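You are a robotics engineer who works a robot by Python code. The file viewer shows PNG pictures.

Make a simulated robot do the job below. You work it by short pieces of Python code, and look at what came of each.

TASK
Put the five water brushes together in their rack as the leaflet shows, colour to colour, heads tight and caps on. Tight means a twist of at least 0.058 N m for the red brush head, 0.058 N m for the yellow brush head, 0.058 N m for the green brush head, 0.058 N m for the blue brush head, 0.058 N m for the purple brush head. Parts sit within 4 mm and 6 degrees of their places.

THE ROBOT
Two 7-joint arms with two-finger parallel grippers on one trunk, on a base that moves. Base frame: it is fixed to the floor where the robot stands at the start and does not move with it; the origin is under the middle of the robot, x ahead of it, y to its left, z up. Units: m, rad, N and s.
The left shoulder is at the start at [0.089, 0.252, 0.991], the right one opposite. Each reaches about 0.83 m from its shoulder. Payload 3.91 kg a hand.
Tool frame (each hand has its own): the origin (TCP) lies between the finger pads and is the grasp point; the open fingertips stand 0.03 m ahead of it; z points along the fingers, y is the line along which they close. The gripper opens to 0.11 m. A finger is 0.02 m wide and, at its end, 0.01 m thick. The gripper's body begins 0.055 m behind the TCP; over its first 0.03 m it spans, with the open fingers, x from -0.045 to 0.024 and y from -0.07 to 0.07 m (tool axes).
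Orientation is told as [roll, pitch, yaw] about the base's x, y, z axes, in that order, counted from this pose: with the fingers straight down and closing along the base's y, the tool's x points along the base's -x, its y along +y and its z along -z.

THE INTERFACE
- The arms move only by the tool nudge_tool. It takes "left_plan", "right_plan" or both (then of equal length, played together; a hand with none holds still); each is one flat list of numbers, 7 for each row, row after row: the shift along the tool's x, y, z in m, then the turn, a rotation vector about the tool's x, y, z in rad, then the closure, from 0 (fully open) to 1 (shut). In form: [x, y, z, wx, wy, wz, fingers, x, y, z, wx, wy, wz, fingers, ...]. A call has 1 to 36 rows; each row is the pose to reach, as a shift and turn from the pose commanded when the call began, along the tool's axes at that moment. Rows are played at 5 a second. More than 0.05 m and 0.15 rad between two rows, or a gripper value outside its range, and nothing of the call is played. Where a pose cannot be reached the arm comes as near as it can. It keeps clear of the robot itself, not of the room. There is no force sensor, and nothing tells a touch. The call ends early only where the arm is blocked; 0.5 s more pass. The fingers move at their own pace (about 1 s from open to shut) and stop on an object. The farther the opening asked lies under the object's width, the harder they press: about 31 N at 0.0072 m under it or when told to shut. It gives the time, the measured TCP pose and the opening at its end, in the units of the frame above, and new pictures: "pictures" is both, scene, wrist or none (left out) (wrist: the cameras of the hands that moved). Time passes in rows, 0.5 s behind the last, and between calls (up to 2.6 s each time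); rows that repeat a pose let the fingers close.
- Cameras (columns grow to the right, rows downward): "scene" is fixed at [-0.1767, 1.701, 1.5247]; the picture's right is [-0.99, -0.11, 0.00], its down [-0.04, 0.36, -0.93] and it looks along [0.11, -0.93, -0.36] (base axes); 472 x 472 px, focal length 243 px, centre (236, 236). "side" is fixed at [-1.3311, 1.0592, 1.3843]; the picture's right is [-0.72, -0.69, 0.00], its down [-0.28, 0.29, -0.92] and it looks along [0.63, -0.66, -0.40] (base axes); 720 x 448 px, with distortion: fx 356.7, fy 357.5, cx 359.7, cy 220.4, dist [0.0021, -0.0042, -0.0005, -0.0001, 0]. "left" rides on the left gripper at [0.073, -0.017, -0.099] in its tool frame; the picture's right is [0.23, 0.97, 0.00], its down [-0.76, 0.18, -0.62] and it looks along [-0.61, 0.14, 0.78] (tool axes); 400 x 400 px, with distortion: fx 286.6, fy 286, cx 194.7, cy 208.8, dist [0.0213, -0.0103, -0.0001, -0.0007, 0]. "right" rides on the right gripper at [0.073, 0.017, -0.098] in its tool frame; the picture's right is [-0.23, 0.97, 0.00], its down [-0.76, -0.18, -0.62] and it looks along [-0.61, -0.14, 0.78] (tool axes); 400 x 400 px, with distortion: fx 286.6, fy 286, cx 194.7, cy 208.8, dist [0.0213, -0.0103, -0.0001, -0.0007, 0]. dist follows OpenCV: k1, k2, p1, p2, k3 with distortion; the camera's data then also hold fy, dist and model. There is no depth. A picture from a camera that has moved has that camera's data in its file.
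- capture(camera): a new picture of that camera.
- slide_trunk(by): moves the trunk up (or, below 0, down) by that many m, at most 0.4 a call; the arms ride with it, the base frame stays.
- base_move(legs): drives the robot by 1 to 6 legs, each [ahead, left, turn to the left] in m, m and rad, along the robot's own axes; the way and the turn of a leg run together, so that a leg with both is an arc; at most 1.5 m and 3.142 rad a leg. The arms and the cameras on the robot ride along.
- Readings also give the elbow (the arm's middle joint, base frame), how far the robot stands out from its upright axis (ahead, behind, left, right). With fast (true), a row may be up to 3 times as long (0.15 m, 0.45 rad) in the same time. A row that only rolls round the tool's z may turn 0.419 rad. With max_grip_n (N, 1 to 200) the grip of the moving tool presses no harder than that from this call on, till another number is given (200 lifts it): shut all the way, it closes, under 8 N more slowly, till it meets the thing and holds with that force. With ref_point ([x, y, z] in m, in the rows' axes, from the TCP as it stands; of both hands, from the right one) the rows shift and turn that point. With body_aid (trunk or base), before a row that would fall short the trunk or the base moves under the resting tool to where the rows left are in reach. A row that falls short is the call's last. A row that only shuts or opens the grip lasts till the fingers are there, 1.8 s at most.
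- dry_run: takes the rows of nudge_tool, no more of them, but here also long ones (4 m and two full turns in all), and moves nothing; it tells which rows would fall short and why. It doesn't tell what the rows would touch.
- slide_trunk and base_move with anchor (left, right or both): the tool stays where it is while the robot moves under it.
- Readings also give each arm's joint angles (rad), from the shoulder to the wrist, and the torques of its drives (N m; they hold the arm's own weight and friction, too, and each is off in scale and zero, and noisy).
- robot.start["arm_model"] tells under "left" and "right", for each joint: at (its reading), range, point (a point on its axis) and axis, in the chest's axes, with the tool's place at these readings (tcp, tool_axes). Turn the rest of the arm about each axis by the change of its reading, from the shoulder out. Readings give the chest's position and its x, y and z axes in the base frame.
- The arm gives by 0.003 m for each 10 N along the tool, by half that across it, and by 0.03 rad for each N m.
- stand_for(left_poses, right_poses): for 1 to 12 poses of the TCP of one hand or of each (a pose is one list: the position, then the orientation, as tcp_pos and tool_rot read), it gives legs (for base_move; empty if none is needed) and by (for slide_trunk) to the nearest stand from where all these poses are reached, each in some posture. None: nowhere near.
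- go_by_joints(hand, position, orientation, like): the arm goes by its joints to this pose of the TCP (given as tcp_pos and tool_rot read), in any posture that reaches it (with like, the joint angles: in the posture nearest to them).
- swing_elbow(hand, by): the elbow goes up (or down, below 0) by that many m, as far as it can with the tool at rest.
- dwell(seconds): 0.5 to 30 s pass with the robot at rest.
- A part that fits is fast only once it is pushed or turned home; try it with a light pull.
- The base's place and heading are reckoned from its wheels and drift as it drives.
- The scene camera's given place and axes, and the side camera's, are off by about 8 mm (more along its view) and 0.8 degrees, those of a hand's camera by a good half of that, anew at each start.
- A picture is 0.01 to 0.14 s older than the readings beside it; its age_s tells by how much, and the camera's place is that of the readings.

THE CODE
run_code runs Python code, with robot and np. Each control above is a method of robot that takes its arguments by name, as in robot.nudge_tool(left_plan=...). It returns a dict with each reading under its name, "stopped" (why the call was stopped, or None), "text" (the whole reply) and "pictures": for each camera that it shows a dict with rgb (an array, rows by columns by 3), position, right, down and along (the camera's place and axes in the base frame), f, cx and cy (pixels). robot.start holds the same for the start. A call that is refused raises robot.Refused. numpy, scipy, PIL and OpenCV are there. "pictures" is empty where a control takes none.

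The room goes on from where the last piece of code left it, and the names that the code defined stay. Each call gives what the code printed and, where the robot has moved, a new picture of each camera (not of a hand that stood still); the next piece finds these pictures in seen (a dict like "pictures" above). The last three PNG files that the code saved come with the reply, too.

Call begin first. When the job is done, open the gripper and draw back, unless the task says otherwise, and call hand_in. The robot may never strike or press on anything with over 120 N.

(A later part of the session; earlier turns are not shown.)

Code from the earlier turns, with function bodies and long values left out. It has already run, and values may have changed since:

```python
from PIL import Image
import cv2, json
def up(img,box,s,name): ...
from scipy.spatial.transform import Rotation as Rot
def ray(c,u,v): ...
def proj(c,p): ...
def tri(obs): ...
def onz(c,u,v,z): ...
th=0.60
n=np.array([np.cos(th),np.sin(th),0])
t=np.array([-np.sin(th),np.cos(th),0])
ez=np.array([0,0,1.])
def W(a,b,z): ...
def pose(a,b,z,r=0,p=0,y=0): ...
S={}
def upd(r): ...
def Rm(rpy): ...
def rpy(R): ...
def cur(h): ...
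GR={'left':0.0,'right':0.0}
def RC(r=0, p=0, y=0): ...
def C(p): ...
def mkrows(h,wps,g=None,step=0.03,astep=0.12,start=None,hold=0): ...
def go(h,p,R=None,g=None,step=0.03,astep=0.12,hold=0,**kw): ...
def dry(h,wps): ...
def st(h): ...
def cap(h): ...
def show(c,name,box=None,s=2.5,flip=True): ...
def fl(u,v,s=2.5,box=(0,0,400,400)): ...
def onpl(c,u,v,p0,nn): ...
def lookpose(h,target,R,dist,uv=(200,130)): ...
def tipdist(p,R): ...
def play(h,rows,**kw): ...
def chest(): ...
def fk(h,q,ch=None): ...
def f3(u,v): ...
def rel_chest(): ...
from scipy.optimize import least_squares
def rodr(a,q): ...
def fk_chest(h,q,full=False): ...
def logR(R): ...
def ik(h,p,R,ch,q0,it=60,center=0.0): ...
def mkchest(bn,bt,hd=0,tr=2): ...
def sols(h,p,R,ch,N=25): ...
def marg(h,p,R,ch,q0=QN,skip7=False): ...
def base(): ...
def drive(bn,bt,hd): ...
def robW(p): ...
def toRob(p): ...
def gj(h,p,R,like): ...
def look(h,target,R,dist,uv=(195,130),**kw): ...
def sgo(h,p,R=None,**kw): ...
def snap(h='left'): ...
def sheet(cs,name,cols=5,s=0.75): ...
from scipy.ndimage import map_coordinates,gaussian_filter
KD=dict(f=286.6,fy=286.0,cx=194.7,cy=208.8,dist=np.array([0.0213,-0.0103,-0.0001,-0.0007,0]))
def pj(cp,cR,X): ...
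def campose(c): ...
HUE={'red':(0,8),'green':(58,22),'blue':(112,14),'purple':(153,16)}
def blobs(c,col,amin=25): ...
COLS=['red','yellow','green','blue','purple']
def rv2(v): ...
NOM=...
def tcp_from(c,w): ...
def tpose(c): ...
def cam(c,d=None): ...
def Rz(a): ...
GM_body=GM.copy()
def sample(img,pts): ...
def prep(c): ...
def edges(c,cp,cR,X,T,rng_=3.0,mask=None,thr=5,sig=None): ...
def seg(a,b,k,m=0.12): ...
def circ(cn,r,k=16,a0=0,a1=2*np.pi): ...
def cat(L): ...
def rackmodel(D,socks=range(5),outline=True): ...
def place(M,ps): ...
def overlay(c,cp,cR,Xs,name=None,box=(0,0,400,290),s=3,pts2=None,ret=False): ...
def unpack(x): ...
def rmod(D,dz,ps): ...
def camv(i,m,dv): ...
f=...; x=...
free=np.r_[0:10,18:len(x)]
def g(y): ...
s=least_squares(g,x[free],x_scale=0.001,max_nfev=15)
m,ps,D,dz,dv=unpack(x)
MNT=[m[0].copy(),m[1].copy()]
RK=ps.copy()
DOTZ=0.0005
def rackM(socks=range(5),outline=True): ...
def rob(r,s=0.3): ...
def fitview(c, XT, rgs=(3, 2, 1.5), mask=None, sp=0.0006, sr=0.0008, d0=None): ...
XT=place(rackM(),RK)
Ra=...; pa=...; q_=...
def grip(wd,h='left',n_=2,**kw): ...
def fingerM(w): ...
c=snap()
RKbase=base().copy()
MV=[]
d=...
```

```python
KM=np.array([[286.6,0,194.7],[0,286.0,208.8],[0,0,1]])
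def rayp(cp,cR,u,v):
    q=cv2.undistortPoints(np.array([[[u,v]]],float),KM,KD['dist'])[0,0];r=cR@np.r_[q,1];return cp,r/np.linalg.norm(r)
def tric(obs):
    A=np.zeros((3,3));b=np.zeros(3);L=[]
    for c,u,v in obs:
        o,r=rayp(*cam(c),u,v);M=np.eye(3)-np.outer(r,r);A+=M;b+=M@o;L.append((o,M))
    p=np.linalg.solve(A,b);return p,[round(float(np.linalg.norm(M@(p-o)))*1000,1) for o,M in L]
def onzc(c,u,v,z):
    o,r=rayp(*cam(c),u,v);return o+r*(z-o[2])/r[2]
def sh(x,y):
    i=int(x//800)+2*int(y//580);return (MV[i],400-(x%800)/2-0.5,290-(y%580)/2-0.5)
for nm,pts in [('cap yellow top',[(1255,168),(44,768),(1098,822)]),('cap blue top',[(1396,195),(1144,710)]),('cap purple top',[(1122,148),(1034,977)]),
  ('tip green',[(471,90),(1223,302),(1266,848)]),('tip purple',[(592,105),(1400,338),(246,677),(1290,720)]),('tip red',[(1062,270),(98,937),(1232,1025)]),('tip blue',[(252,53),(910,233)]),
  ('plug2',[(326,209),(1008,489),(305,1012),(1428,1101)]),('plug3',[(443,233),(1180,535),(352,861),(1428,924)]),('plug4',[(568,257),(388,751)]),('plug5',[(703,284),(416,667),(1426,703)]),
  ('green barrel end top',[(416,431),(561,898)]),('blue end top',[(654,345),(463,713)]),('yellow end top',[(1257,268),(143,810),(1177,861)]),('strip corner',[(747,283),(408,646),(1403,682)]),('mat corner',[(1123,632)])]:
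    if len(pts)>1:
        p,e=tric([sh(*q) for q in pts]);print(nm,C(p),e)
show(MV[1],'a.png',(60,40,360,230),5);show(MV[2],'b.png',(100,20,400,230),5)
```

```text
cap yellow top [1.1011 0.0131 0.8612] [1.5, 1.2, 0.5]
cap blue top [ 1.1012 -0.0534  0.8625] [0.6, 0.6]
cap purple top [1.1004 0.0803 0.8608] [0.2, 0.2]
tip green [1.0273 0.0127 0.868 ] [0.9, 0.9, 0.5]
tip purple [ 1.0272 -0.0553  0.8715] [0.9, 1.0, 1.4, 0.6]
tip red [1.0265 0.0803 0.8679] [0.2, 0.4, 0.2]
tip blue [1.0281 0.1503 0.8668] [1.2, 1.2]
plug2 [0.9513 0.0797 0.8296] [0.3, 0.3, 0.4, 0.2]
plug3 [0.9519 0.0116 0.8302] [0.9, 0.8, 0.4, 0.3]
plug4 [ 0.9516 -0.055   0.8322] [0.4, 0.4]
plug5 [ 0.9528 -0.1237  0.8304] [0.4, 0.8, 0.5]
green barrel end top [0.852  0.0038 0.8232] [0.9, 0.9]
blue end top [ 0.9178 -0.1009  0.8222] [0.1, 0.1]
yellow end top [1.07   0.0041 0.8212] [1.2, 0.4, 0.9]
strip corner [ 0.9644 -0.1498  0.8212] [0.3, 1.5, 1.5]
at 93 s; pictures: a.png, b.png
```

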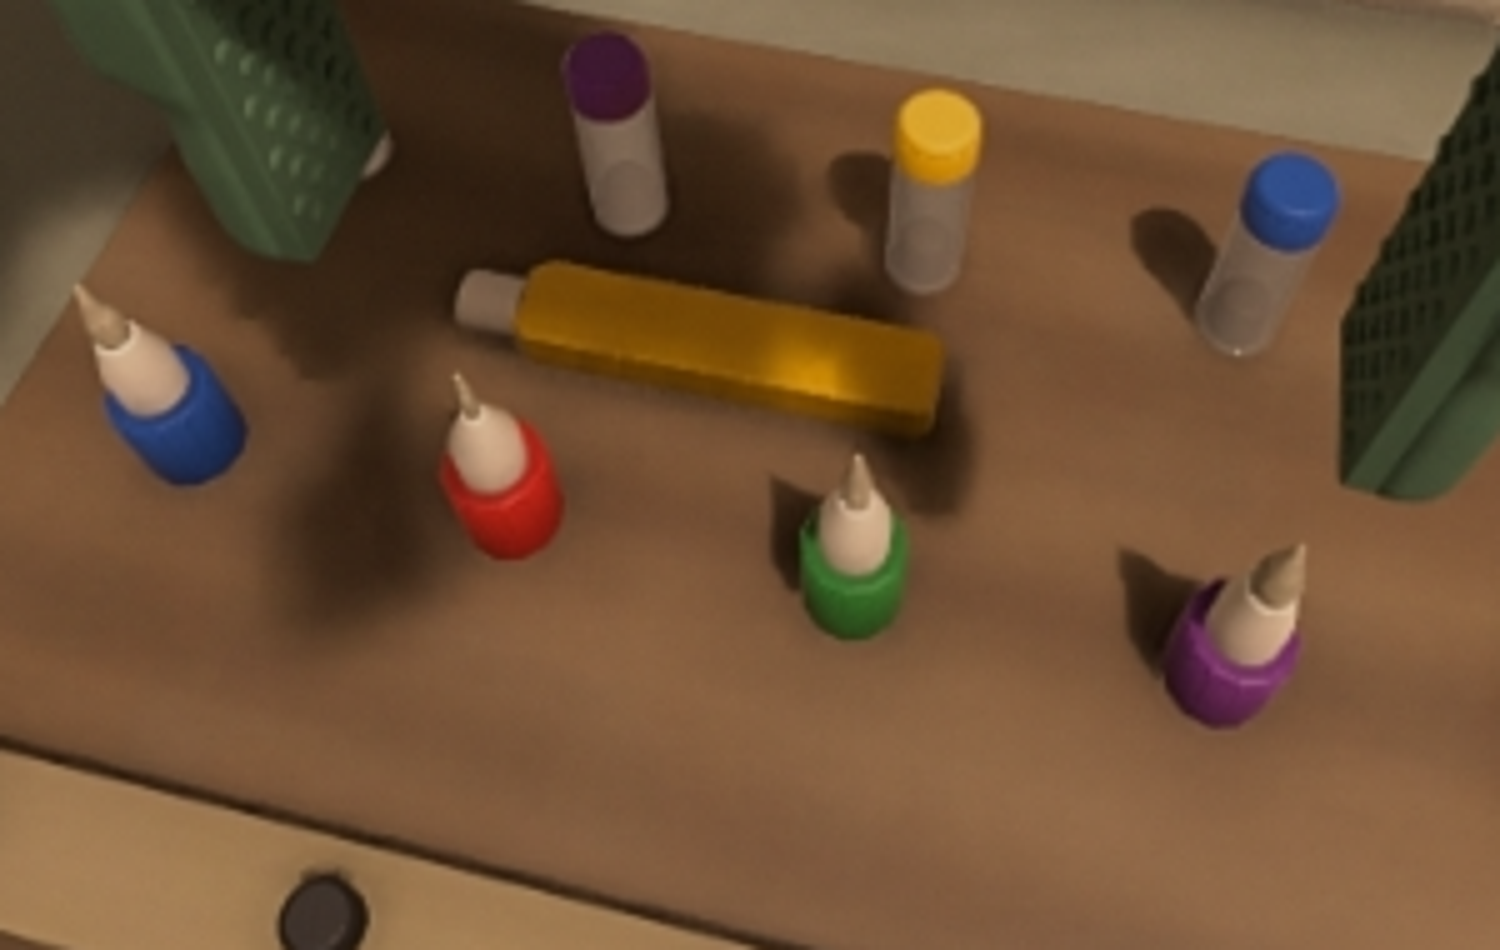

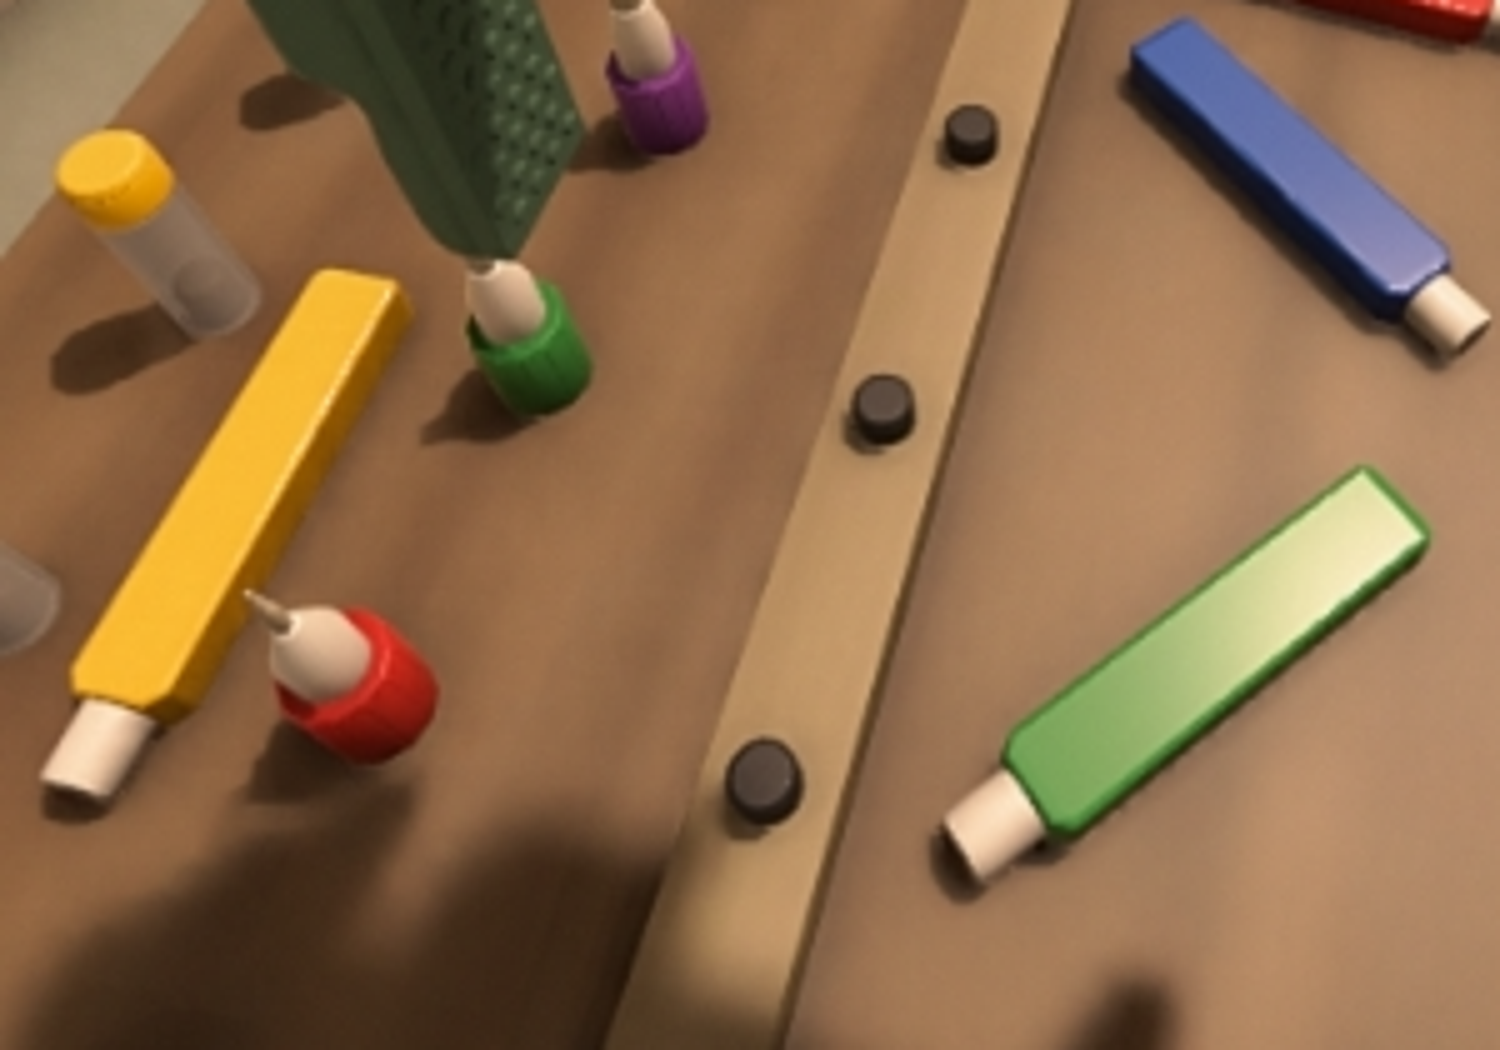

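```python
from scipy.spatial import ConvexHull
def ring(r,z,k=48):
    a=np.arange(k)*2*np.pi/k;return np.stack([r*np.cos(a),r*np.sin(a),np.full(k,z)],1)
_sph=np.array([[np.cos(a)*np.cos(b),np.sin(a)*np.cos(b),np.sin(b)] for a in np.linspace(0,np.pi/2,4) for b in np.linspace(0,np.pi/2,4)[:-1]]+[[0,0,1]])
def rbox(hx,hy,z0,z1,r):
    V=[]
    for sx in(-1,1):
        for sy in(-1,1):
            for sz in(-1,1):
                V.append((np.array([hx-r,hy-r,(z1-z0)/2-r])+r*_sph)*[sx,sy,sz]+[0,0,(z0+z1)/2])
    return np.concatenate(V)
def contour(pieces,cp,cR,sp=2.5,use=None,keep=None,front=()):
    H=[]
    for V in pieces:
        uv=pj(cp,cR,V);H.append((uv,ConvexHull(uv).vertices))
    out=[]
    for k,(uv,hv) in enumerate(H):
        if use is not None and k not in use: continue
        P_=uv[hv];Q=np.roll(P_,-1,0);ln=np.linalg.norm(Q-P_,axis=1);cum=np.r_[0,np.cumsum(ln)]
        for s_ in np.arange(sp/2,cum[-1],sp):
            j=np.searchsorted(cum,s_)-1;fr=(s_-cum[j])/ln[j];pt=P_[j]+(Q[j]-P_[j])*fr
            if k not in front and any(cv2.pointPolygonTest(H[m][0][H[m][1]].astype(np.float32),(float(pt[0]),float(pt[1])),True)>-1.5 for m in range(len(H)) if m!=k):continue
            out.append((k,hv[j],hv[(j+1)%len(hv)],fr))
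    off=np.r_[0,np.cumsum([len(V) for V in pieces])]
    o=np.array(out);A=(off[o[:,0].astype(int)]+o[:,1]).astype(int);B_=(off[o[:,0].astype(int)]+o[:,2]).astype(int)
    V=np.concatenate(pieces);fr=o[:,3:4]
    # perspective-correct fraction
    za=((V[A]-cp)@cR)[:,2:3];zb=((V[B_]-cp)@cR)[:,2:3];fr=fr*za/(fr*za+(1-fr)*zb)
    return A,B_,fr
def cpts(pieces,idx):
    V=np.concatenate(pieces);A,B_,fr=idx;d=V[B_]-V[A];return V[A]+d*fr,d/np.linalg.norm(d,axis=1)[:,None]
def fitobj(views,fn,x0,sig,rgs=(4,2.5,1.5),use=None,thr=6,keep=None,front=(),sp=2.5):
    # views: (c,cp,cR,mask); sig: prior sigma per parameter (0 = fixed)
    x0=np.array(x0,float);sig=np.array(sig,float);fr=np.where(sig>0)[0];x=x0.copy()
    for rg in rgs:
        pcs=fn(x);E=[]
        for c,cp,cR,mask in views:
            idx=contour(pcs,cp,cR,sp,use=use,front=front);X,T=cpts(pcs,idx);e,nr,ok=edges(c,cp,cR,X,T,rg,mask,thr=thr)
            if keep is not None: ok&=keep(X,x)
            E.append((tuple(i[ok] for i in idx),e[ok],nr[ok]))
        def raw(xx):
            pcs=fn(xx);return np.concatenate([((pj(v[1],v[2],cpts(pcs,idx)[0])-e)*nr).sum(1) for v,(idx,e,nr) in zip(views,E) if len(e)])
        def f(y):
            xx=x0.copy();xx[fr]+=y*sig[fr];return np.r_[rob(raw(xx),0.35 if rg<2 else rg/3),y]
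        s=least_squares(f,(x-x0)[fr]/sig[fr],max_nfev=20);x=x0.copy();x[fr]+=s.x*sig[fr]
    r=raw(x);sd=np.zeros(len(x));sd[fr]=np.sqrt(np.diag(np.linalg.inv(s.jac.T@s.jac)))*sig[fr]
    return x,dict(n=len(r),med=round(float(np.median(np.abs(r))),2),sd=np.round(sd*1000,2),E=E)
def drawobj(v,pcs,name=None,pad=14,size=520,extra=None,E=None,use=None,front=(),ret=False):
    c,cp,cR,_=v;X=cpts(pcs,contour(pcs,cp,cR,3,use=use,front=front))[0];uv=pj(cp,cR,np.concatenate([X]+([extra] if extra is not None else [])))
    uv=np.clip(uv,0,399);cn=(uv.min(0)+uv.max(0))/2;hw=int((uv.max(0)-uv.min(0)).max()/2+pad)
    box=(int(cn[0])-hw,int(cn[1])-hw,int(cn[0])+hw,int(cn[1])+hw)
    return overlay(c,cp,cR,[X]+([extra] if extra is not None else []),name,box,size/(2*hw)+1e-9,pts2=E)
def tile(ims,name,cols=3):
    w=max(i.size[0] for i in ims);h_=max(i.size[1] for i in ims);cols=min(cols,len(ims))
    out=Image.new('RGB',(w*cols,h_*((len(ims)+cols-1)//cols)))
    for i,im in enumerate(ims): out.paste(im,(w*(i%cols),h_*(i//cols)))
    out.save(name)
def V_(c,mask=None): return (c,*cam(c),mask)
BD=np.array([0.006,0.009,0.085,0.0015,0.0055,0.013])  # hx,hy,L,bevel,neck r,neck len
def barrelP(D): return [rbox(D[0],D[1],0,D[2],D[3]),np.r_[ring(D[4],D[2]-0.001),ring(D[4],D[2]+D[5])]]
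def lyingR(a):
    z=np.cos(a)*n+np.sin(a)*t;return np.stack([ez,np.cross(z,ez),z],1)
def lying(x):
    R=lyingR(x[3]);o=W(x[0],x[1],x[2]);return [V@R.T+o for V in barrelP(x[4:10])]
BAR={}
for col,pe,pn in [('green',(416,431),(309,270)),('blue',(654,345),(503,484)),('purple',(198,415),(162,241)),('red',(741,345),(735,570)),('yellow',(1257,268),(1064,236))]:
    a=C(onzc(*sh(*pe),0.822));b=C(onzc(*sh(*pn),0.820));BAR[col]=np.array([a[0],a[1],0.816,np.arctan2(b[1]-a[1],b[0]-a[0])]);print(col,BAR[col],np.linalg.norm(b-a))
ims=[]
for col,vi in [('green',(0,2)),('blue',(0,2)),('yellow',(1,2,3))]:
    vs=[V_(MV[i]) for i in vi]
    x,inf=fitobj(vs,lying,np.r_[BAR[col],BD],[.003,.003,.003,.05,.001,.001,.005,.0007,.001,.003]);print(col,x[:4],x[4:]*1000,inf['n'],inf['med'],inf['sd'])
    BAR[col]=x[:4]
    ims+=[drawobj(v,lying(x)) for v in vs[:2]]
tile(ims,'a.png')
```

```text
green [0.8515 0.0044 0.816  0.8492] 0.09971128701583076
blue [ 0.9178 -0.1009  0.816   2.4502] 0.10066496664702576
purple [0.835  0.1028 0.816  0.6619] 0.1018255716144305
red [ 0.928  -0.1424  0.816   3.0135] 0.09665614620186597
yellow [1.0709 0.0036 0.816  1.6122] 0.10267069778571802
green [0.8543 0.0047 0.8181 0.8663] [ 5.3364  8.0663 84.6474  1.7103  5.6509 13.3892] 187 0.26 [0.32 0.5  0.75 2.61 0.86 0.19 1.39 0.66 0.17 1.09]
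blue [ 0.9175 -0.1     0.8178  2.4552] [ 7.067   8.8587 84.2621  1.2261  5.9328 13.3454] 164 0.18 [0.26 0.28 0.43 2.72 0.56 0.1  0.69 0.6  0.15 0.63]
yellow [1.0691 0.0045 0.8216 1.5971] [ 2.2869  9.2533 86.6306  2.9503  6.432  14.0724] 293 0.17 [0.16 0.32 0.22 2.34 0.38 0.11 0.6  0.54 0.21 0.5 ]
at 93 s; pictures: a.png
```

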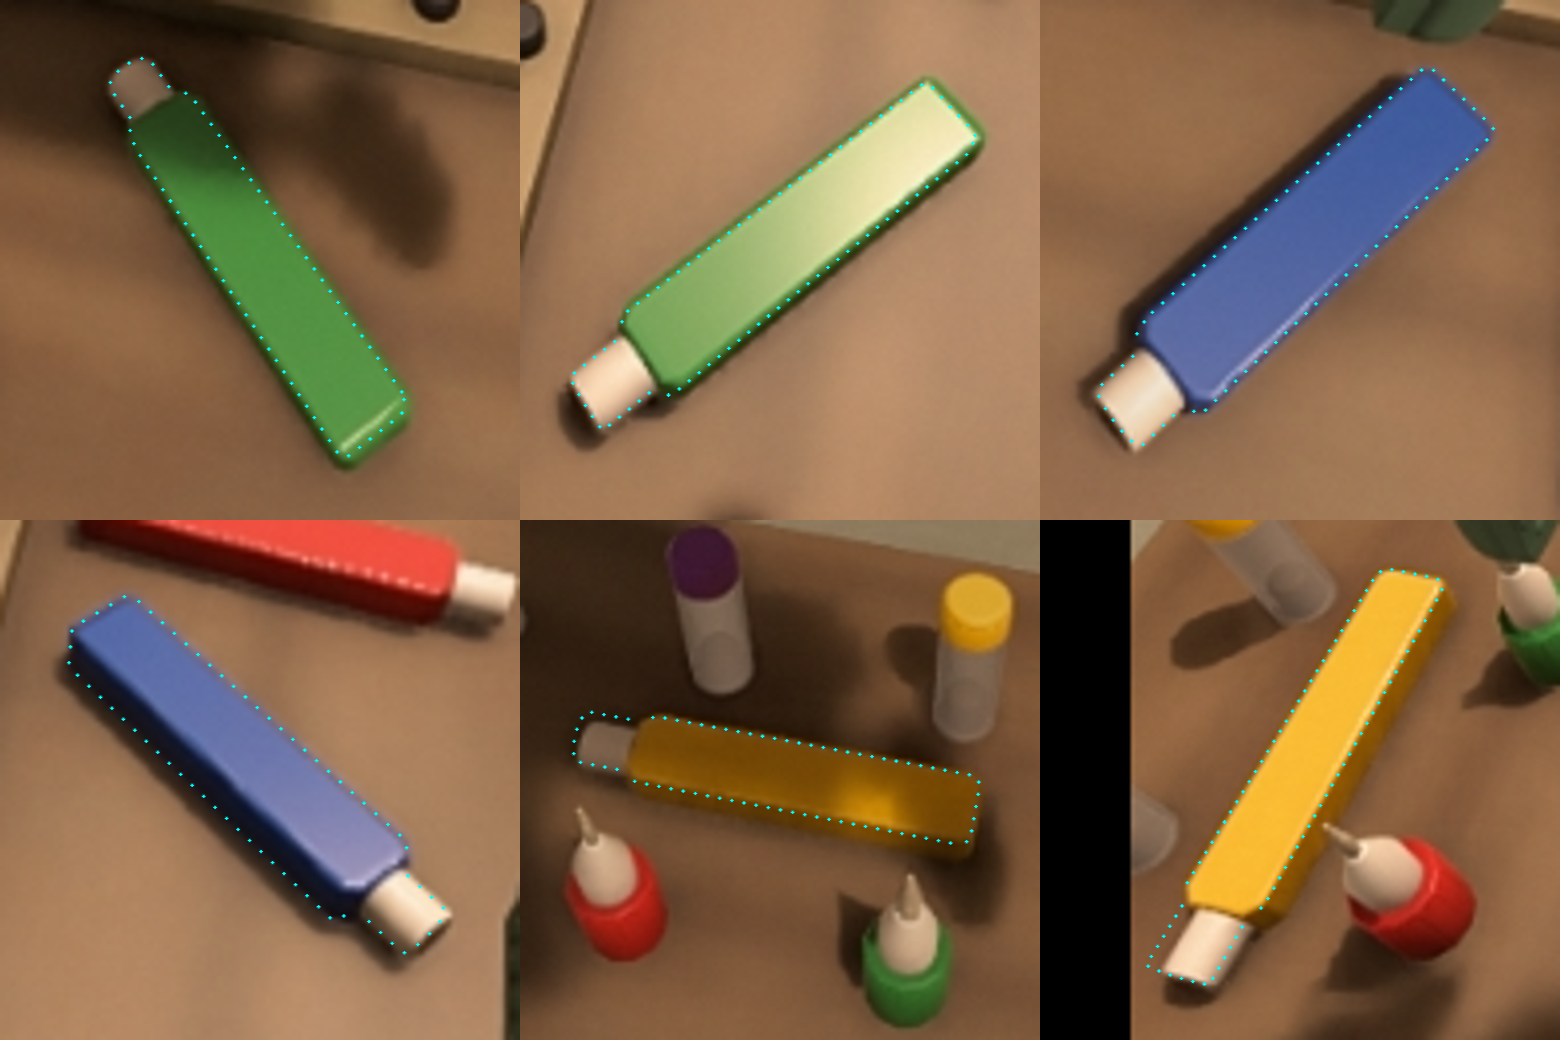

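```python
MODE=['rgb']
def prep(c):
    key='lg'+MODE[0]
    if key not in c:
        im=c['rgb'].astype(float);im=np.stack([gaussian_filter(im[...,k],0.5) for k in range(3)],-1)
        if MODE[0]=='chroma':
            s_=im.sum(-1,keepdims=True);im=np.concatenate([400*(im+4)/(s_+12),0.08*s_],-1)
        c[key]=im
    return c[key]
MODE[0]='chroma'
BD=np.array([0.0065,0.0095,0.086,0.0015,0.006,0.013])
ims=[]
for col,vi in [('green',(0,2)),('blue',(0,2)),('yellow',(1,2,3))]:
    vs=[V_(MV[i]) for i in vi];b=BAR[col].copy();b[2]=0.8165
    x,inf=fitobj(vs,lying,np.r_[b,BD],[.003,.003,.003,.05,.0005,.0005,.003,.0005,.0005,.002],rgs=(3,2,1.5));print(col,x[:4],x[4:]*1000,inf['n'],inf['med'],inf['sd'])
    BAR[col]=x[:4]
    ims+=[drawobj(v,lying(x)) for v in vs[:2]]
tile(ims,'a.png')
```

```text
green [0.8538 0.0036 0.8152 0.8634] [ 6.3946  9.3087 85.6632  1.663   5.9751 13.8565] 193 0.15 [0.21 0.27 0.7  2.22 0.47 0.12 0.73 0.47 0.2  0.66]
blue [ 0.9179 -0.0999  0.8188  2.4566] [ 5.855   9.8008 84.9635  2.1108  6.0904 13.3902] 174 0.11 [0.26 0.23 0.23 2.37 0.32 0.08 0.59 0.42 0.17 0.54]
yellow [1.0695 0.0038 0.8169 1.5969] [ 6.4973 10.1245 87.9075  1.5182  6.1646 13.631 ] 315 0.2 [0.15 0.27 0.23 2.12 0.3  0.11 0.4  0.41 0.15 0.34]
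at 93 s; pictures: a.png
```

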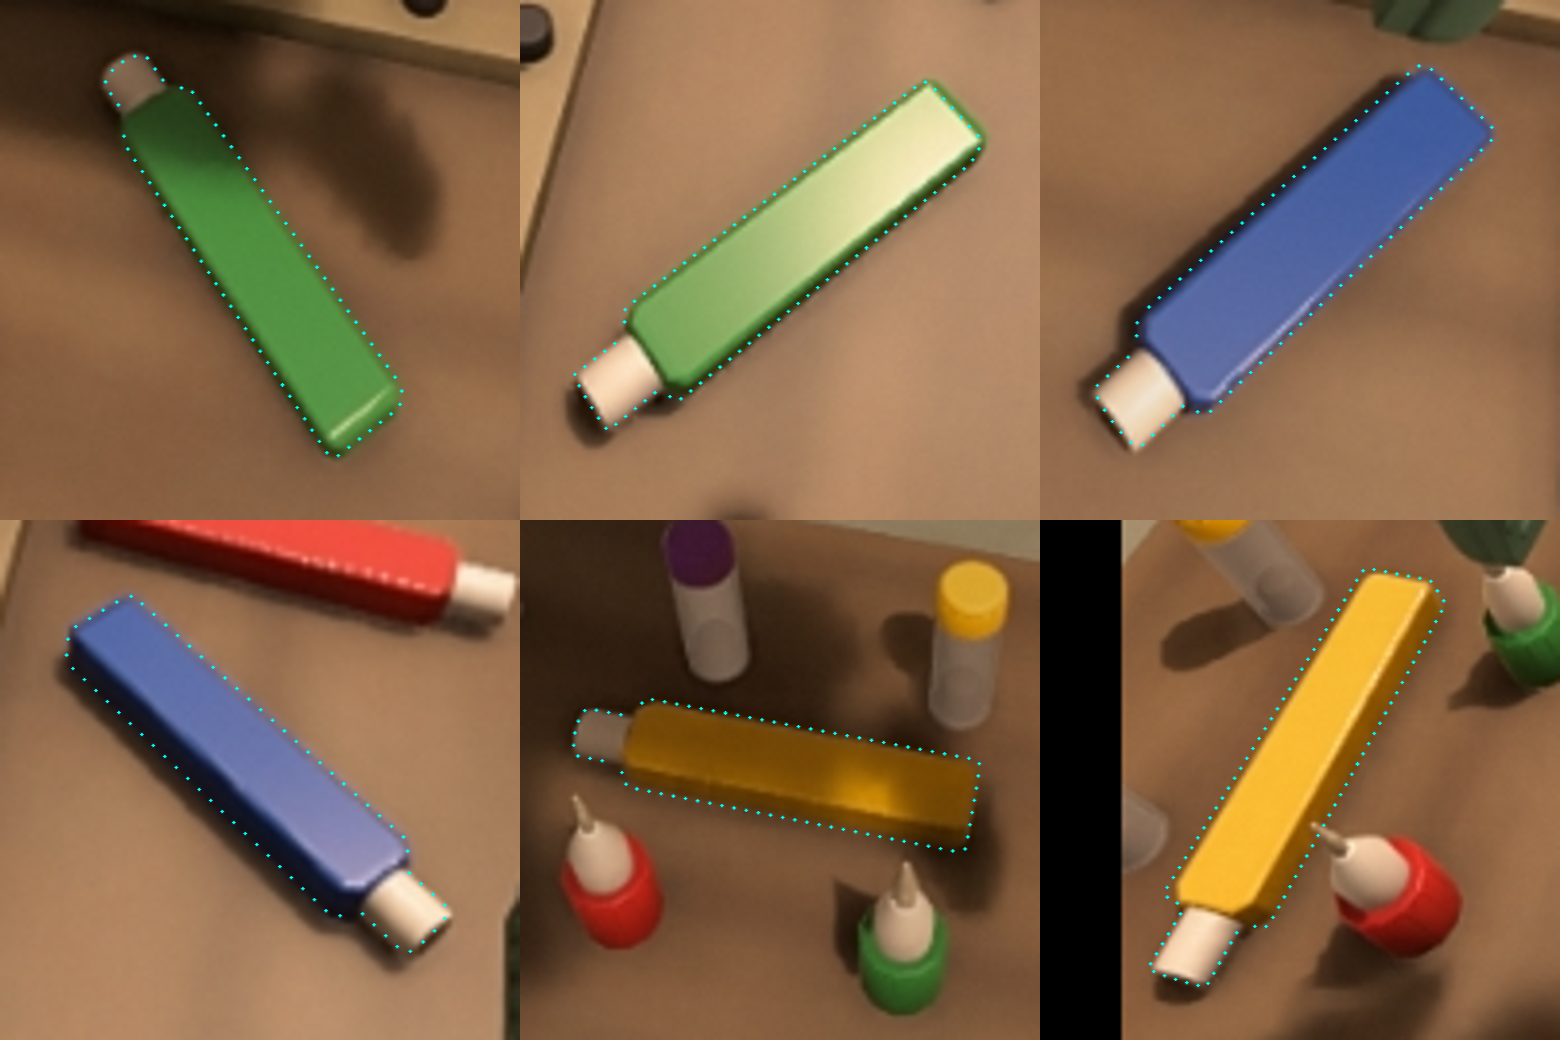

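```python
def rel(dp,h='left',drot=None,k=1,hold=1,g=None,**kw):
    p,R=cur(h);d=R.T@np.array(dp,float);w=np.zeros(3) if drot is None else R.T@np.array(drot,float)
    g=GR[h] if g is None else g
    rows=[list(d*i/k)+list(w*i/k)+[g] for i in range(1,k+1)];rows+=[rows[-1]]*hold
    return play(h,rows,**kw)
def tq(h='left'): return np.array(S[h+'_joint torques'])
sgo('left',W(0.83,-0.02,0.95),RC(0,0,-0.8),g=0.8)
sgo('left',W(0.815,-0.02,0.85),RC(0,0,-0.8),hold=1)
z0=cur('left')[0][2];zc=z0
for i in range(16):
    rel([0,0,-0.001]);zc-=0.001;c=snap();z=tpose(c)[0][2]
    print(round(zc,4),round(z,4),round((z-zc)*1000,1),tq())
    if z-zc>0.0028:break
rel([0,0,0.06],k=3)
```

```text
0.8467 0.8475 0.8 [12.69 -0.02  7.15  1.46 -0.08  0.09  0.04]
0.8457 0.8454 -0.3 [12.67  0.68  6.97  1.3  -0.21  0.06  0.06]
0.8447 0.8445 -0.2 [13.62  1.16  7.91  2.21 -0.05  0.    0.03]
0.8437 0.8441 0.4 [12.58  0.65  7.2   1.33 -0.15  0.11  0.08]
0.8427 0.8438 1.1 [12.96  0.26  7.1   1.53 -0.11  0.12  0.  ]
0.8417 0.8424 0.7 [13.    0.27  7.32  1.33 -0.16  0.14  0.03]
0.8407 0.8428 2.1 [12.77  0.56  7.3   1.23 -0.06  0.03  0.04]
0.8397 0.8405 0.8 [13.24  0.42  7.01  1.38 -0.11  0.16  0.01]
0.8387 0.8392 0.5 [13.27  0.45  7.27  1.6  -0.04  0.1   0.01]
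0.8377 0.8383 0.6 [12.82  0.45  7.44  1.91 -0.03  0.05 -0.01]
0.8367 0.8379 1.2 [12.35  0.72  6.78  1.4   0.03  0.05  0.  ]
0.8357 0.8379 2.2 [11.4   1.15  6.32  1.44  0.05  0.25 -0.02]
0.8347 0.8377 3.0 [11.83  0.78  5.94  1.55 -0.08  0.25  0.02]
at 104 s; pictures: scene, left, side
```

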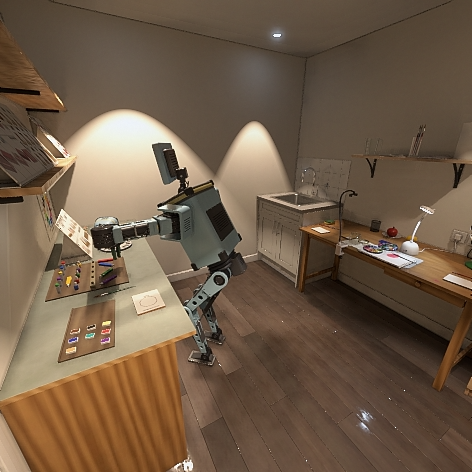

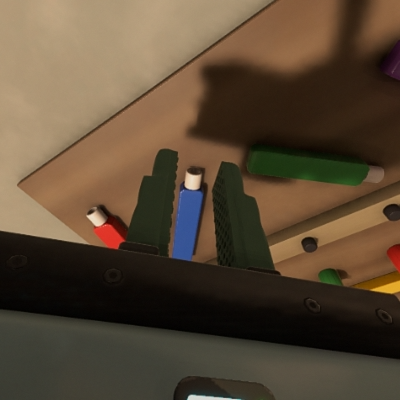

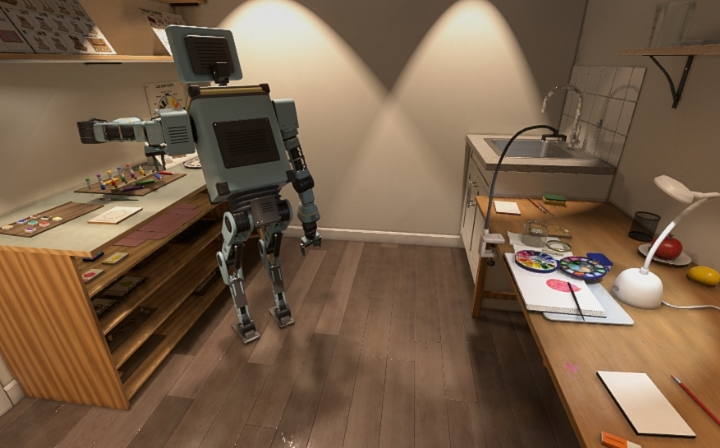

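```python
ZM=0.810;ZB=0.8165
BD=np.array([0.0065,0.0095,0.086,0.0015,0.006,0.0135])
def eul(h='left'):
    p,R=cur(h);e=rpy(Rz(-th)@R)
    # unwrap the yaw with the help of joint 7
    q=np.array(S[h+'_joint angles']);ch=chest()
    q0=q.copy();q0[6]=0;e0=rpy(Rz(-th)@fk(h,q0)[1]);guess=e0[2]+q[6]
    e0g=(e0[2]+1.5+np.pi)%(2*np.pi)-np.pi-1.5;guess=e0g+q[6]
    e[2]+=2*np.pi*np.round((guess-e[2])/(2*np.pi));return e
def path(wps,h='left',step=0.03,astep=0.12):
    # wps: (pos in counter frame, euler[, step]); returns dense world poses
    pa=C(cur(h)[0]);ea=eul(h);out=[]
    for wp in wps:
        pb=pa if wp[0] is None else np.array(wp[0],float);eb=ea if wp[1] is None else np.array(wp[1],float);st_=wp[2] if len(wp)>2 else step
        de=eb-ea;pure=np.linalg.norm(de[:2])<0.02 and np.linalg.norm(eb[:2])<0.05 and np.linalg.norm(pb-pa)<0.002
        k=max(1,int(np.ceil(max(np.linalg.norm(pb-pa)/st_,np.linalg.norm(de)/(0.3 if pure else astep))-1e-6)))
        out+=[(W(*(pa+(pb-pa)*i/k)),RC(*(ea+de*i/k))) for i in range(1,k+1)];pa,ea=pb,eb
    return out
def simpath(ps,h='left',q=None,ch=None):
    q=np.array(S[h+'_joint angles']) if q is None else q;ch=chest() if ch is None else ch;worst=(9,None)
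    for p,R in ps:
        q,e,m,pts=ik(h,p,R,ch,q,it=12,center=0.3)
        v=m if e<1e-3 else -e
        if v<worst[0]:worst=(round(v,3),np.round(q,2),np.round(C(pts[3]),2))
    return worst,q
def torows(ps,start,g):
    p0,R0_=start;return [list(R0_.T@(p-p0))+list(Rot.from_matrix(R0_.T@R).as_rotvec())+[g] for p,R in ps]
def run(wps,h='left',g=None,hold=1,step=0.03,astep=0.12,check=True,**kw):
    ps=path(wps,h,step,astep);g=GR[h] if g is None else g
    i=0;start=cur(h)
    while i<len(ps):
        j=i+1
        while j<len(ps) and j-i<33 and np.linalg.norm(logR(start[1].T@ps[j][1]))<2.6: j+=1
        rows=torows(ps[i:j],start,g)
        if check:
            txt=robot.dry_run(**{h+'_plan':[float(x) for r_ in rows for x in r_]})['text']
            if 'every row is in reach' not in txt: raise RuntimeError(txt)
        if j==len(ps): rows+=[rows[-1]]*hold
        r=play(h,rows,**kw)
        if r['stopped']: raise RuntimeError(r['stopped'])
        start=ps[j-1];i=j
        if np.linalg.norm(cur(h)[0]-start[0])>0.008: raise RuntimeError('off by %s'%(cur(h)[0]-start[0]))
    return r
print(eul())
def bgrasp(b,a=np.pi/4,apex=0.064):
    zb=apex+0.028*np.sin(a)-0.01*np.cos(a)
    return np.array([b[0]+zb*np.cos(b[3]),b[1]+zb*np.sin(b[3]),ZM+0.01*np.sin(a)+0.028*np.cos(a)+0.0013])
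for col,yw in [('blue',-2*np.pi),('red',-2*np.pi),('green',0),('purple',0)]:
    b=BAR[col];p=bgrasp(b);e=(0,np.pi/4,b[3]+yw)
    print(col,p,e,simpath(path([(p+[0,0,0.12],(0,0,e[2])),(p+[0,0,0.1],e),(p,e)])))
```

```text
[ 0.008 -0.006 -0.795]
blue [ 0.8585 -0.0514  0.8382] (0, 0.7853981633974483, np.float64(-3.826554487831407)) ((np.float64(0.158), array([ 1.98,  1.21, -1.66,  2.35,  0.66, -1.28, -1.73]), array([0.84, 0.33, 1.11])), array([ 1.7115,  1.1485, -1.6984,  2.2438,  0.3496, -1.1722, -1.609 ]))
red [ 0.8519 -0.1326  0.8382] (0, 0.7853981633974483, np.float64(-3.2696636875827263)) ((np.float64(0.367), array([ 2.25,  0.66, -1.94,  2.02,  0.89, -1.64, -1.07]), array([0.85, 0.15, 1.16])), array([ 2.0276,  0.6153, -1.9917,  1.9237,  0.6842, -1.5716, -0.984 ]))
green [0.9036 0.0619 0.8382] (0, 0.7853981633974483, np.float64(0.8633791953338517)) ((np.float64(0.384), array([ 2.16,  1.31, -1.6 ,  1.93,  1.62, -1.62,  2.27]), array([0.82, 0.36, 1.13])), array([ 1.6147,  1.38  , -1.4881,  1.5708,  2.3357, -1.1247,  1.4989]))
purple [0.8955 0.1499 0.8382] (0, 0.7853981633974483, np.float64(0.6618634119849832)) ((np.float64(0.359), array([ 2.05,  1.57, -1.47,  2.06,  1.61, -1.65,  1.94]), array([0.78, 0.43, 1.12])), array([ 1.6133,  1.4984, -1.5393,  1.5353,  2.3628, -1.3348,  1.2114]))
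at 104 s; pictures: none, as the robot has not moved
```

```python
def fmask(w=None):
    w=S['left_grip_width'] if w is None else w;m=GM_body.copy()
    for s_ in(-1,1):
        for (z0,z1,t0,t1) in[(0.013,0.0285,0.0105,0.0100),(-0.05,0.0145,0.021,0.0165)]:
            V=np.array([[x,s_*(w/2+y),z] for x in(-0.0102,0.0102) for z,tt in((z0,t0),(z1,t1)) for y in(-0.0002,tt)])
            uv=pj(MNT[0],MNT[1],V);cv2.fillConvexPoly(m,np.round(uv[ConvexHull(uv).vertices]).astype(np.int32),1)
    return cv2.dilate(m,np.ones((5,5),np.uint8))
def fitbar(c,b,rgs=(5,3,1.5)):
    MODE[0]='chroma';v=V_(c,fmask())
    x,inf=fitobj([v],lying,np.r_[b[0],b[1],ZB,b[3],BD],[.004,.004,0,.05,0,.0004,0,0,0,0],rgs=rgs)
    return x[:4],inf,drawobj(v,lying(x),size=600)
col='blue';b=BAR[col];p=bgrasp(b);e=(0,np.pi/4,b[3]-2*np.pi)
run([(p+[0,0,0.11],(0,0,-1.5)),(None,(0,0,e[2])),(p+[0,0,0.09],e),(p+[0,0,0.035],e)],g=1-0.04/0.11)
st('left');c=snap();b2,inf,im=fitbar(c,b);print(b,b2,inf['n'],inf['med'],inf['sd']);im.save('a.png')
```

```text
left C [ 0.859  -0.0515  0.8726] rpy [0.003 0.783 2.458] w 0.0403 q [1.873, 1.173, -1.77, 2.293, 0.454, -1.19, -1.625] elb [0.8386 0.3208 1.0862]
[ 0.9179 -0.0999  0.8188  2.4566] [ 0.9171 -0.1003  0.8165  2.4532] 138 0.2 [0.15 0.14 0.   2.2  0.   0.06 0.   0.   0.   0.  ]
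at 109 s; pictures: scene, left, side, a.png
```

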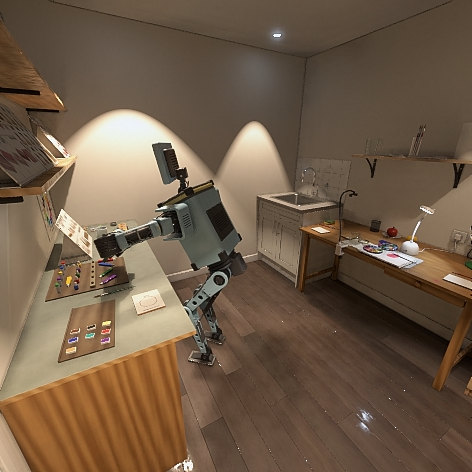

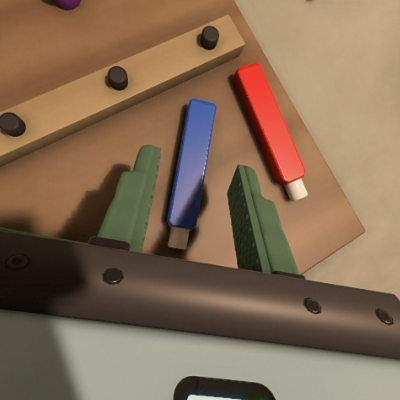

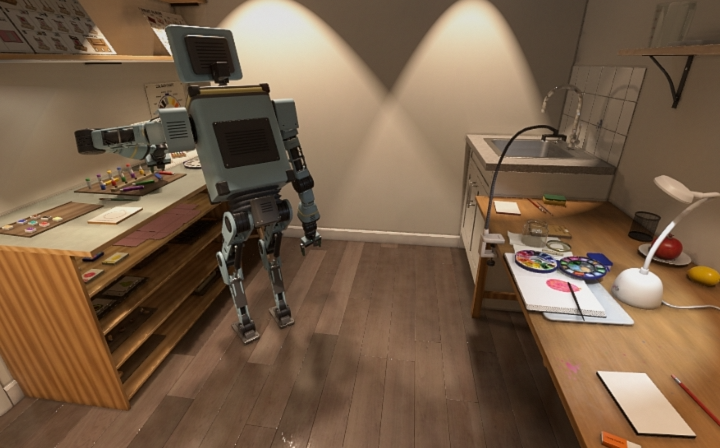

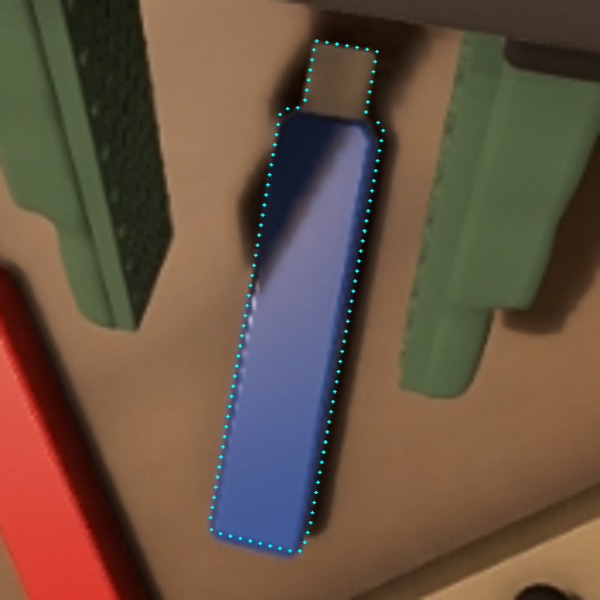

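```python
def fine(pC,e,tol=0.0005,it=3,h='left',**kw):
    # closed-loop on the averaged readings
    for k in range(it):
        c=snap();p,R=tpose(c);pt=W(*pC);Rt=RC(*e);d=R.T@(pt-p);w=logR(R.T@Rt)
        if np.linalg.norm(d)<tol and np.linalg.norm(w)<0.005: return c
        k_=max(1,int(np.ceil(np.linalg.norm(d)/0.01)),int(np.ceil(np.linalg.norm(w)/0.1)))
        play(h,[list(d*i/k_)+list(w*i/k_)+[GR[h]] for i in list(range(1,k_+1))+[k_]],**kw)
    return snap()
def close(F): 
    play('left',[[0,0,0,0,0,0,1.0]]*3,max_grip_n=F);return S['left_grip_width']
b=b2;p=bgrasp(b);e=(0,np.pi/4,b[3]-2*np.pi)
fine(p+[0,0,0.005],e,0.001,2);c=fine(p,e,0.0007,1);print(C(tpose(c)[0])-p)
print(close(20));c1=snap();print(C(tpose(c1)[0])-p)
b3,inf,im1=fitbar(c1,b,(3,2,1.5));print(b3,inf['n'],inf['med'])
tp,tR=tpose(c1);HB=(tR.T@(W(*b3[:3])-tp),tR.T@lyingR(b3[3]));print(HB)
rel([0,0,0.05],k=4);c2=snap();print(S['left_grip_width'])
def inhand(H,P_): return [V@H[1].T+H[0] for V in P_]
def VT(c,mask=None): return (c,MNT[0],MNT[1],fmask() if mask is None else mask)
im2=drawobj(VT(c2),inhand(HB,barrelP(BD)),size=600);tile([im1,im2],'a.png')
```

```text
[-0.0013  0.0008  0.0005]
0.0177
[-0.0013  0.0007  0.0007]
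[ 0.9167 -0.0997  0.8165  2.4613] 93 0.17
(array([ 0.0386, -0.0004,  0.0708]), array([[ 0.7107, -0.0047, -0.7035],
       [ 0.0008, -1.    ,  0.0074],
       [-0.7035, -0.0058, -0.7106]]))
0.0177
at 114 s; pictures: scene, left, side, a.png
```

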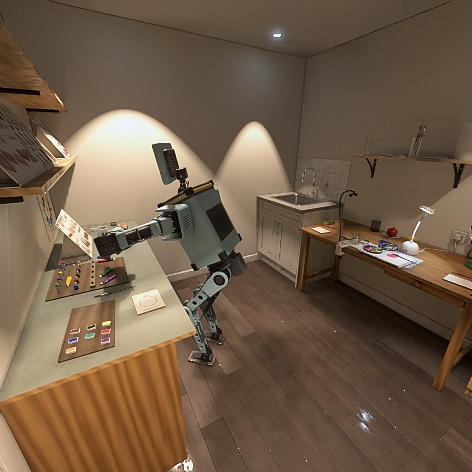

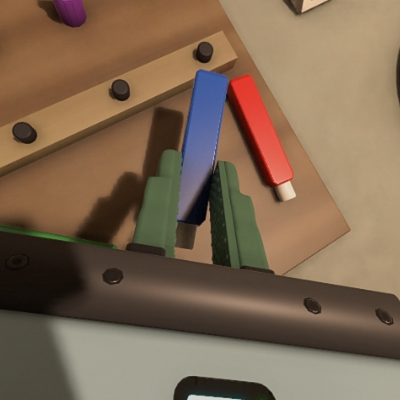

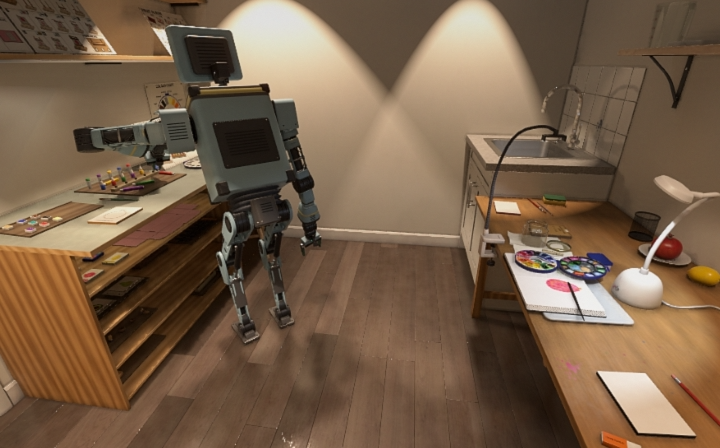

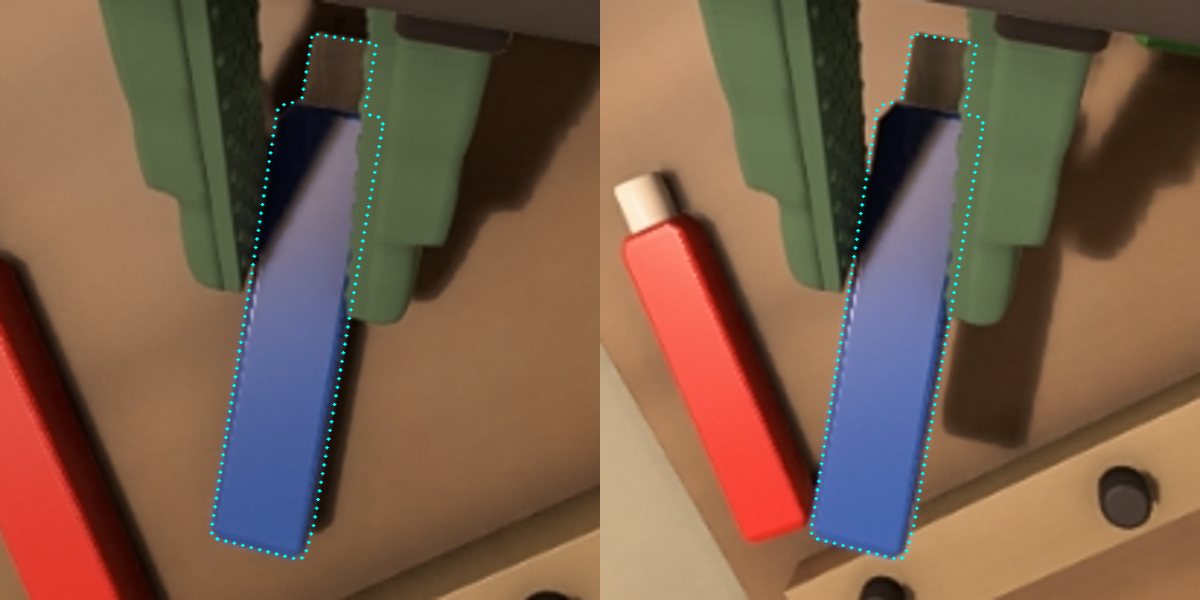

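```python
RSTAND=np.array([0.19,-0.46,-0.79]);MSTAND=np.array([0.30,0.10,-0.79])
def findrack(c,socks,guess=None,mask=None,rad=45,outline=True):
    MODE[0]='rgb';g=RK.copy() if guess is None else np.array(guess,float);cp,cR=cam(c);mask=fmask() if mask is None else mask
    cand=[]
    for i,col in enumerate(COLS):
        if col not in HUE:continue
        L=np.array([-0.023,(2-i)*0.06,0.0005]);X=place((L[None],L[None]),g)[0]
        if ((X-cp)@cR)[0,2]<0.03: continue
        dist=np.linalg.norm(X-cp);o,r=cp,(X[0]-cp)/dist;area=np.pi*(0.0068*286/((X-cp)@cR)[0,2])**2*abs(r[2])
        for uv,a in blobs(c,col,10):
            if mask[int(uv[1]),int(uv[0])] or not 0.55*area<a<1.9*area: continue
            d=C(onzc(c,*uv,g[2]+0.0005))[:2]-C(X[0])[:2]
            if np.linalg.norm(d)<rad/1000: cand.append((i,L,d))
    best=[]
    for i,L,d in cand:
        grp=[k for k in cand if np.linalg.norm(k[2]-d)<0.003+0.05*abs(k[0]-i)*0.06]
        if len(grp)>len(best):best=grp
    if len(best)>=2:
        ys=np.array([k[1][1] for k in best]);ds=np.array([k[2] for k in best]);sl=np.polyfit(ys,ds[:,0],1)
        g[3]-=sl[0];g[0]+=sl[1];g[1]+=ds[:,1].mean()+0.023*(-sl[0])
    elif len(best)==1: g[:2]+=best[0][2]
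    print('dots',[COLS[k[0]] for k in best],g)
    M=rackM(socks,outline);x=g.copy();z0=0.8397
    for rg in(4,2.5,1.5):
        e,nr,ok=edges(c,cp,cR,*place(M,x),rg,mask,thr=8)
        def raw(x): return ((pj(cp,cR,place(M,x)[0][ok])-e[ok])*nr[ok]).sum(1)
        x=least_squares(lambda x:np.r_[rob(raw(x),max(0.3,rg/4)),(x[2]-z0)/0.0007],x,x_scale=0.001).x
    print('rack',x,ok.sum(),round(np.median(np.abs(raw(x))),2))
    return x
def hullmask(pcs,m=None,dil=5):
    m=fmask() if m is None else m.copy();k=np.zeros_like(m)
    for V in pcs:
        uv=pj(MNT[0],MNT[1],V);cv2.fillConvexPoly(k,np.round(uv[ConvexHull(uv).vertices]).astype(np.int32),1)
    return m|cv2.dilate(k,np.ones((dil,dil),np.uint8))
def carry_pos(pC):
    b=base();return np.array([pC[0]+b[0]-RSTAND[0],pC[1]+b[1]-RSTAND[1],pC[2]])
e=eul();pc=carry_pos([0.68,-0.69,1.0]);print(pc)
run([((pc[0]+0.03,pc[1]+0.05,1.0),(0,0,e[2])),(None,(0,0,-0.3)),(pc,(0,-0.6,0))]);st('left')
drive(*RSTAND);st('left')
c=snap();mk=hullmask(inhand(HB,barrelP(BD)));RK=findrack(c,range(5),mask=mk)
overlay(c,*cam(c),place(rackM(),RK)[0],'a.png')
```

```text
[ 0.7876 -0.1455  1.    ]
left C [ 0.7903 -0.1454  1.0028] rpy [ 0.005 -0.598 -0.005] w 0.0177 q [2.433, 0.536, -1.878, 1.99, 1.33, -1.693, 2.183] elb [0.8256 0.1223 1.2194]
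base [ 0.1955 -0.4386 -0.786 ] 
left C [ 0.6862 -0.6722  1.0006] rpy [ 0.007 -0.597 -0.011] w 0.0177 q [2.431, 0.534, -1.878, 1.988, 1.33, -1.693, 2.182] elb [ 0.7234 -0.4084  1.2168]
dots ['red', 'green'] [ 0.7386 -0.6772  0.8397 -0.0083]
rack [ 0.7391 -0.677   0.8392 -0.009 ] 139 0.09
at 125 s; pictures: scene, right, left, side, a.png
```

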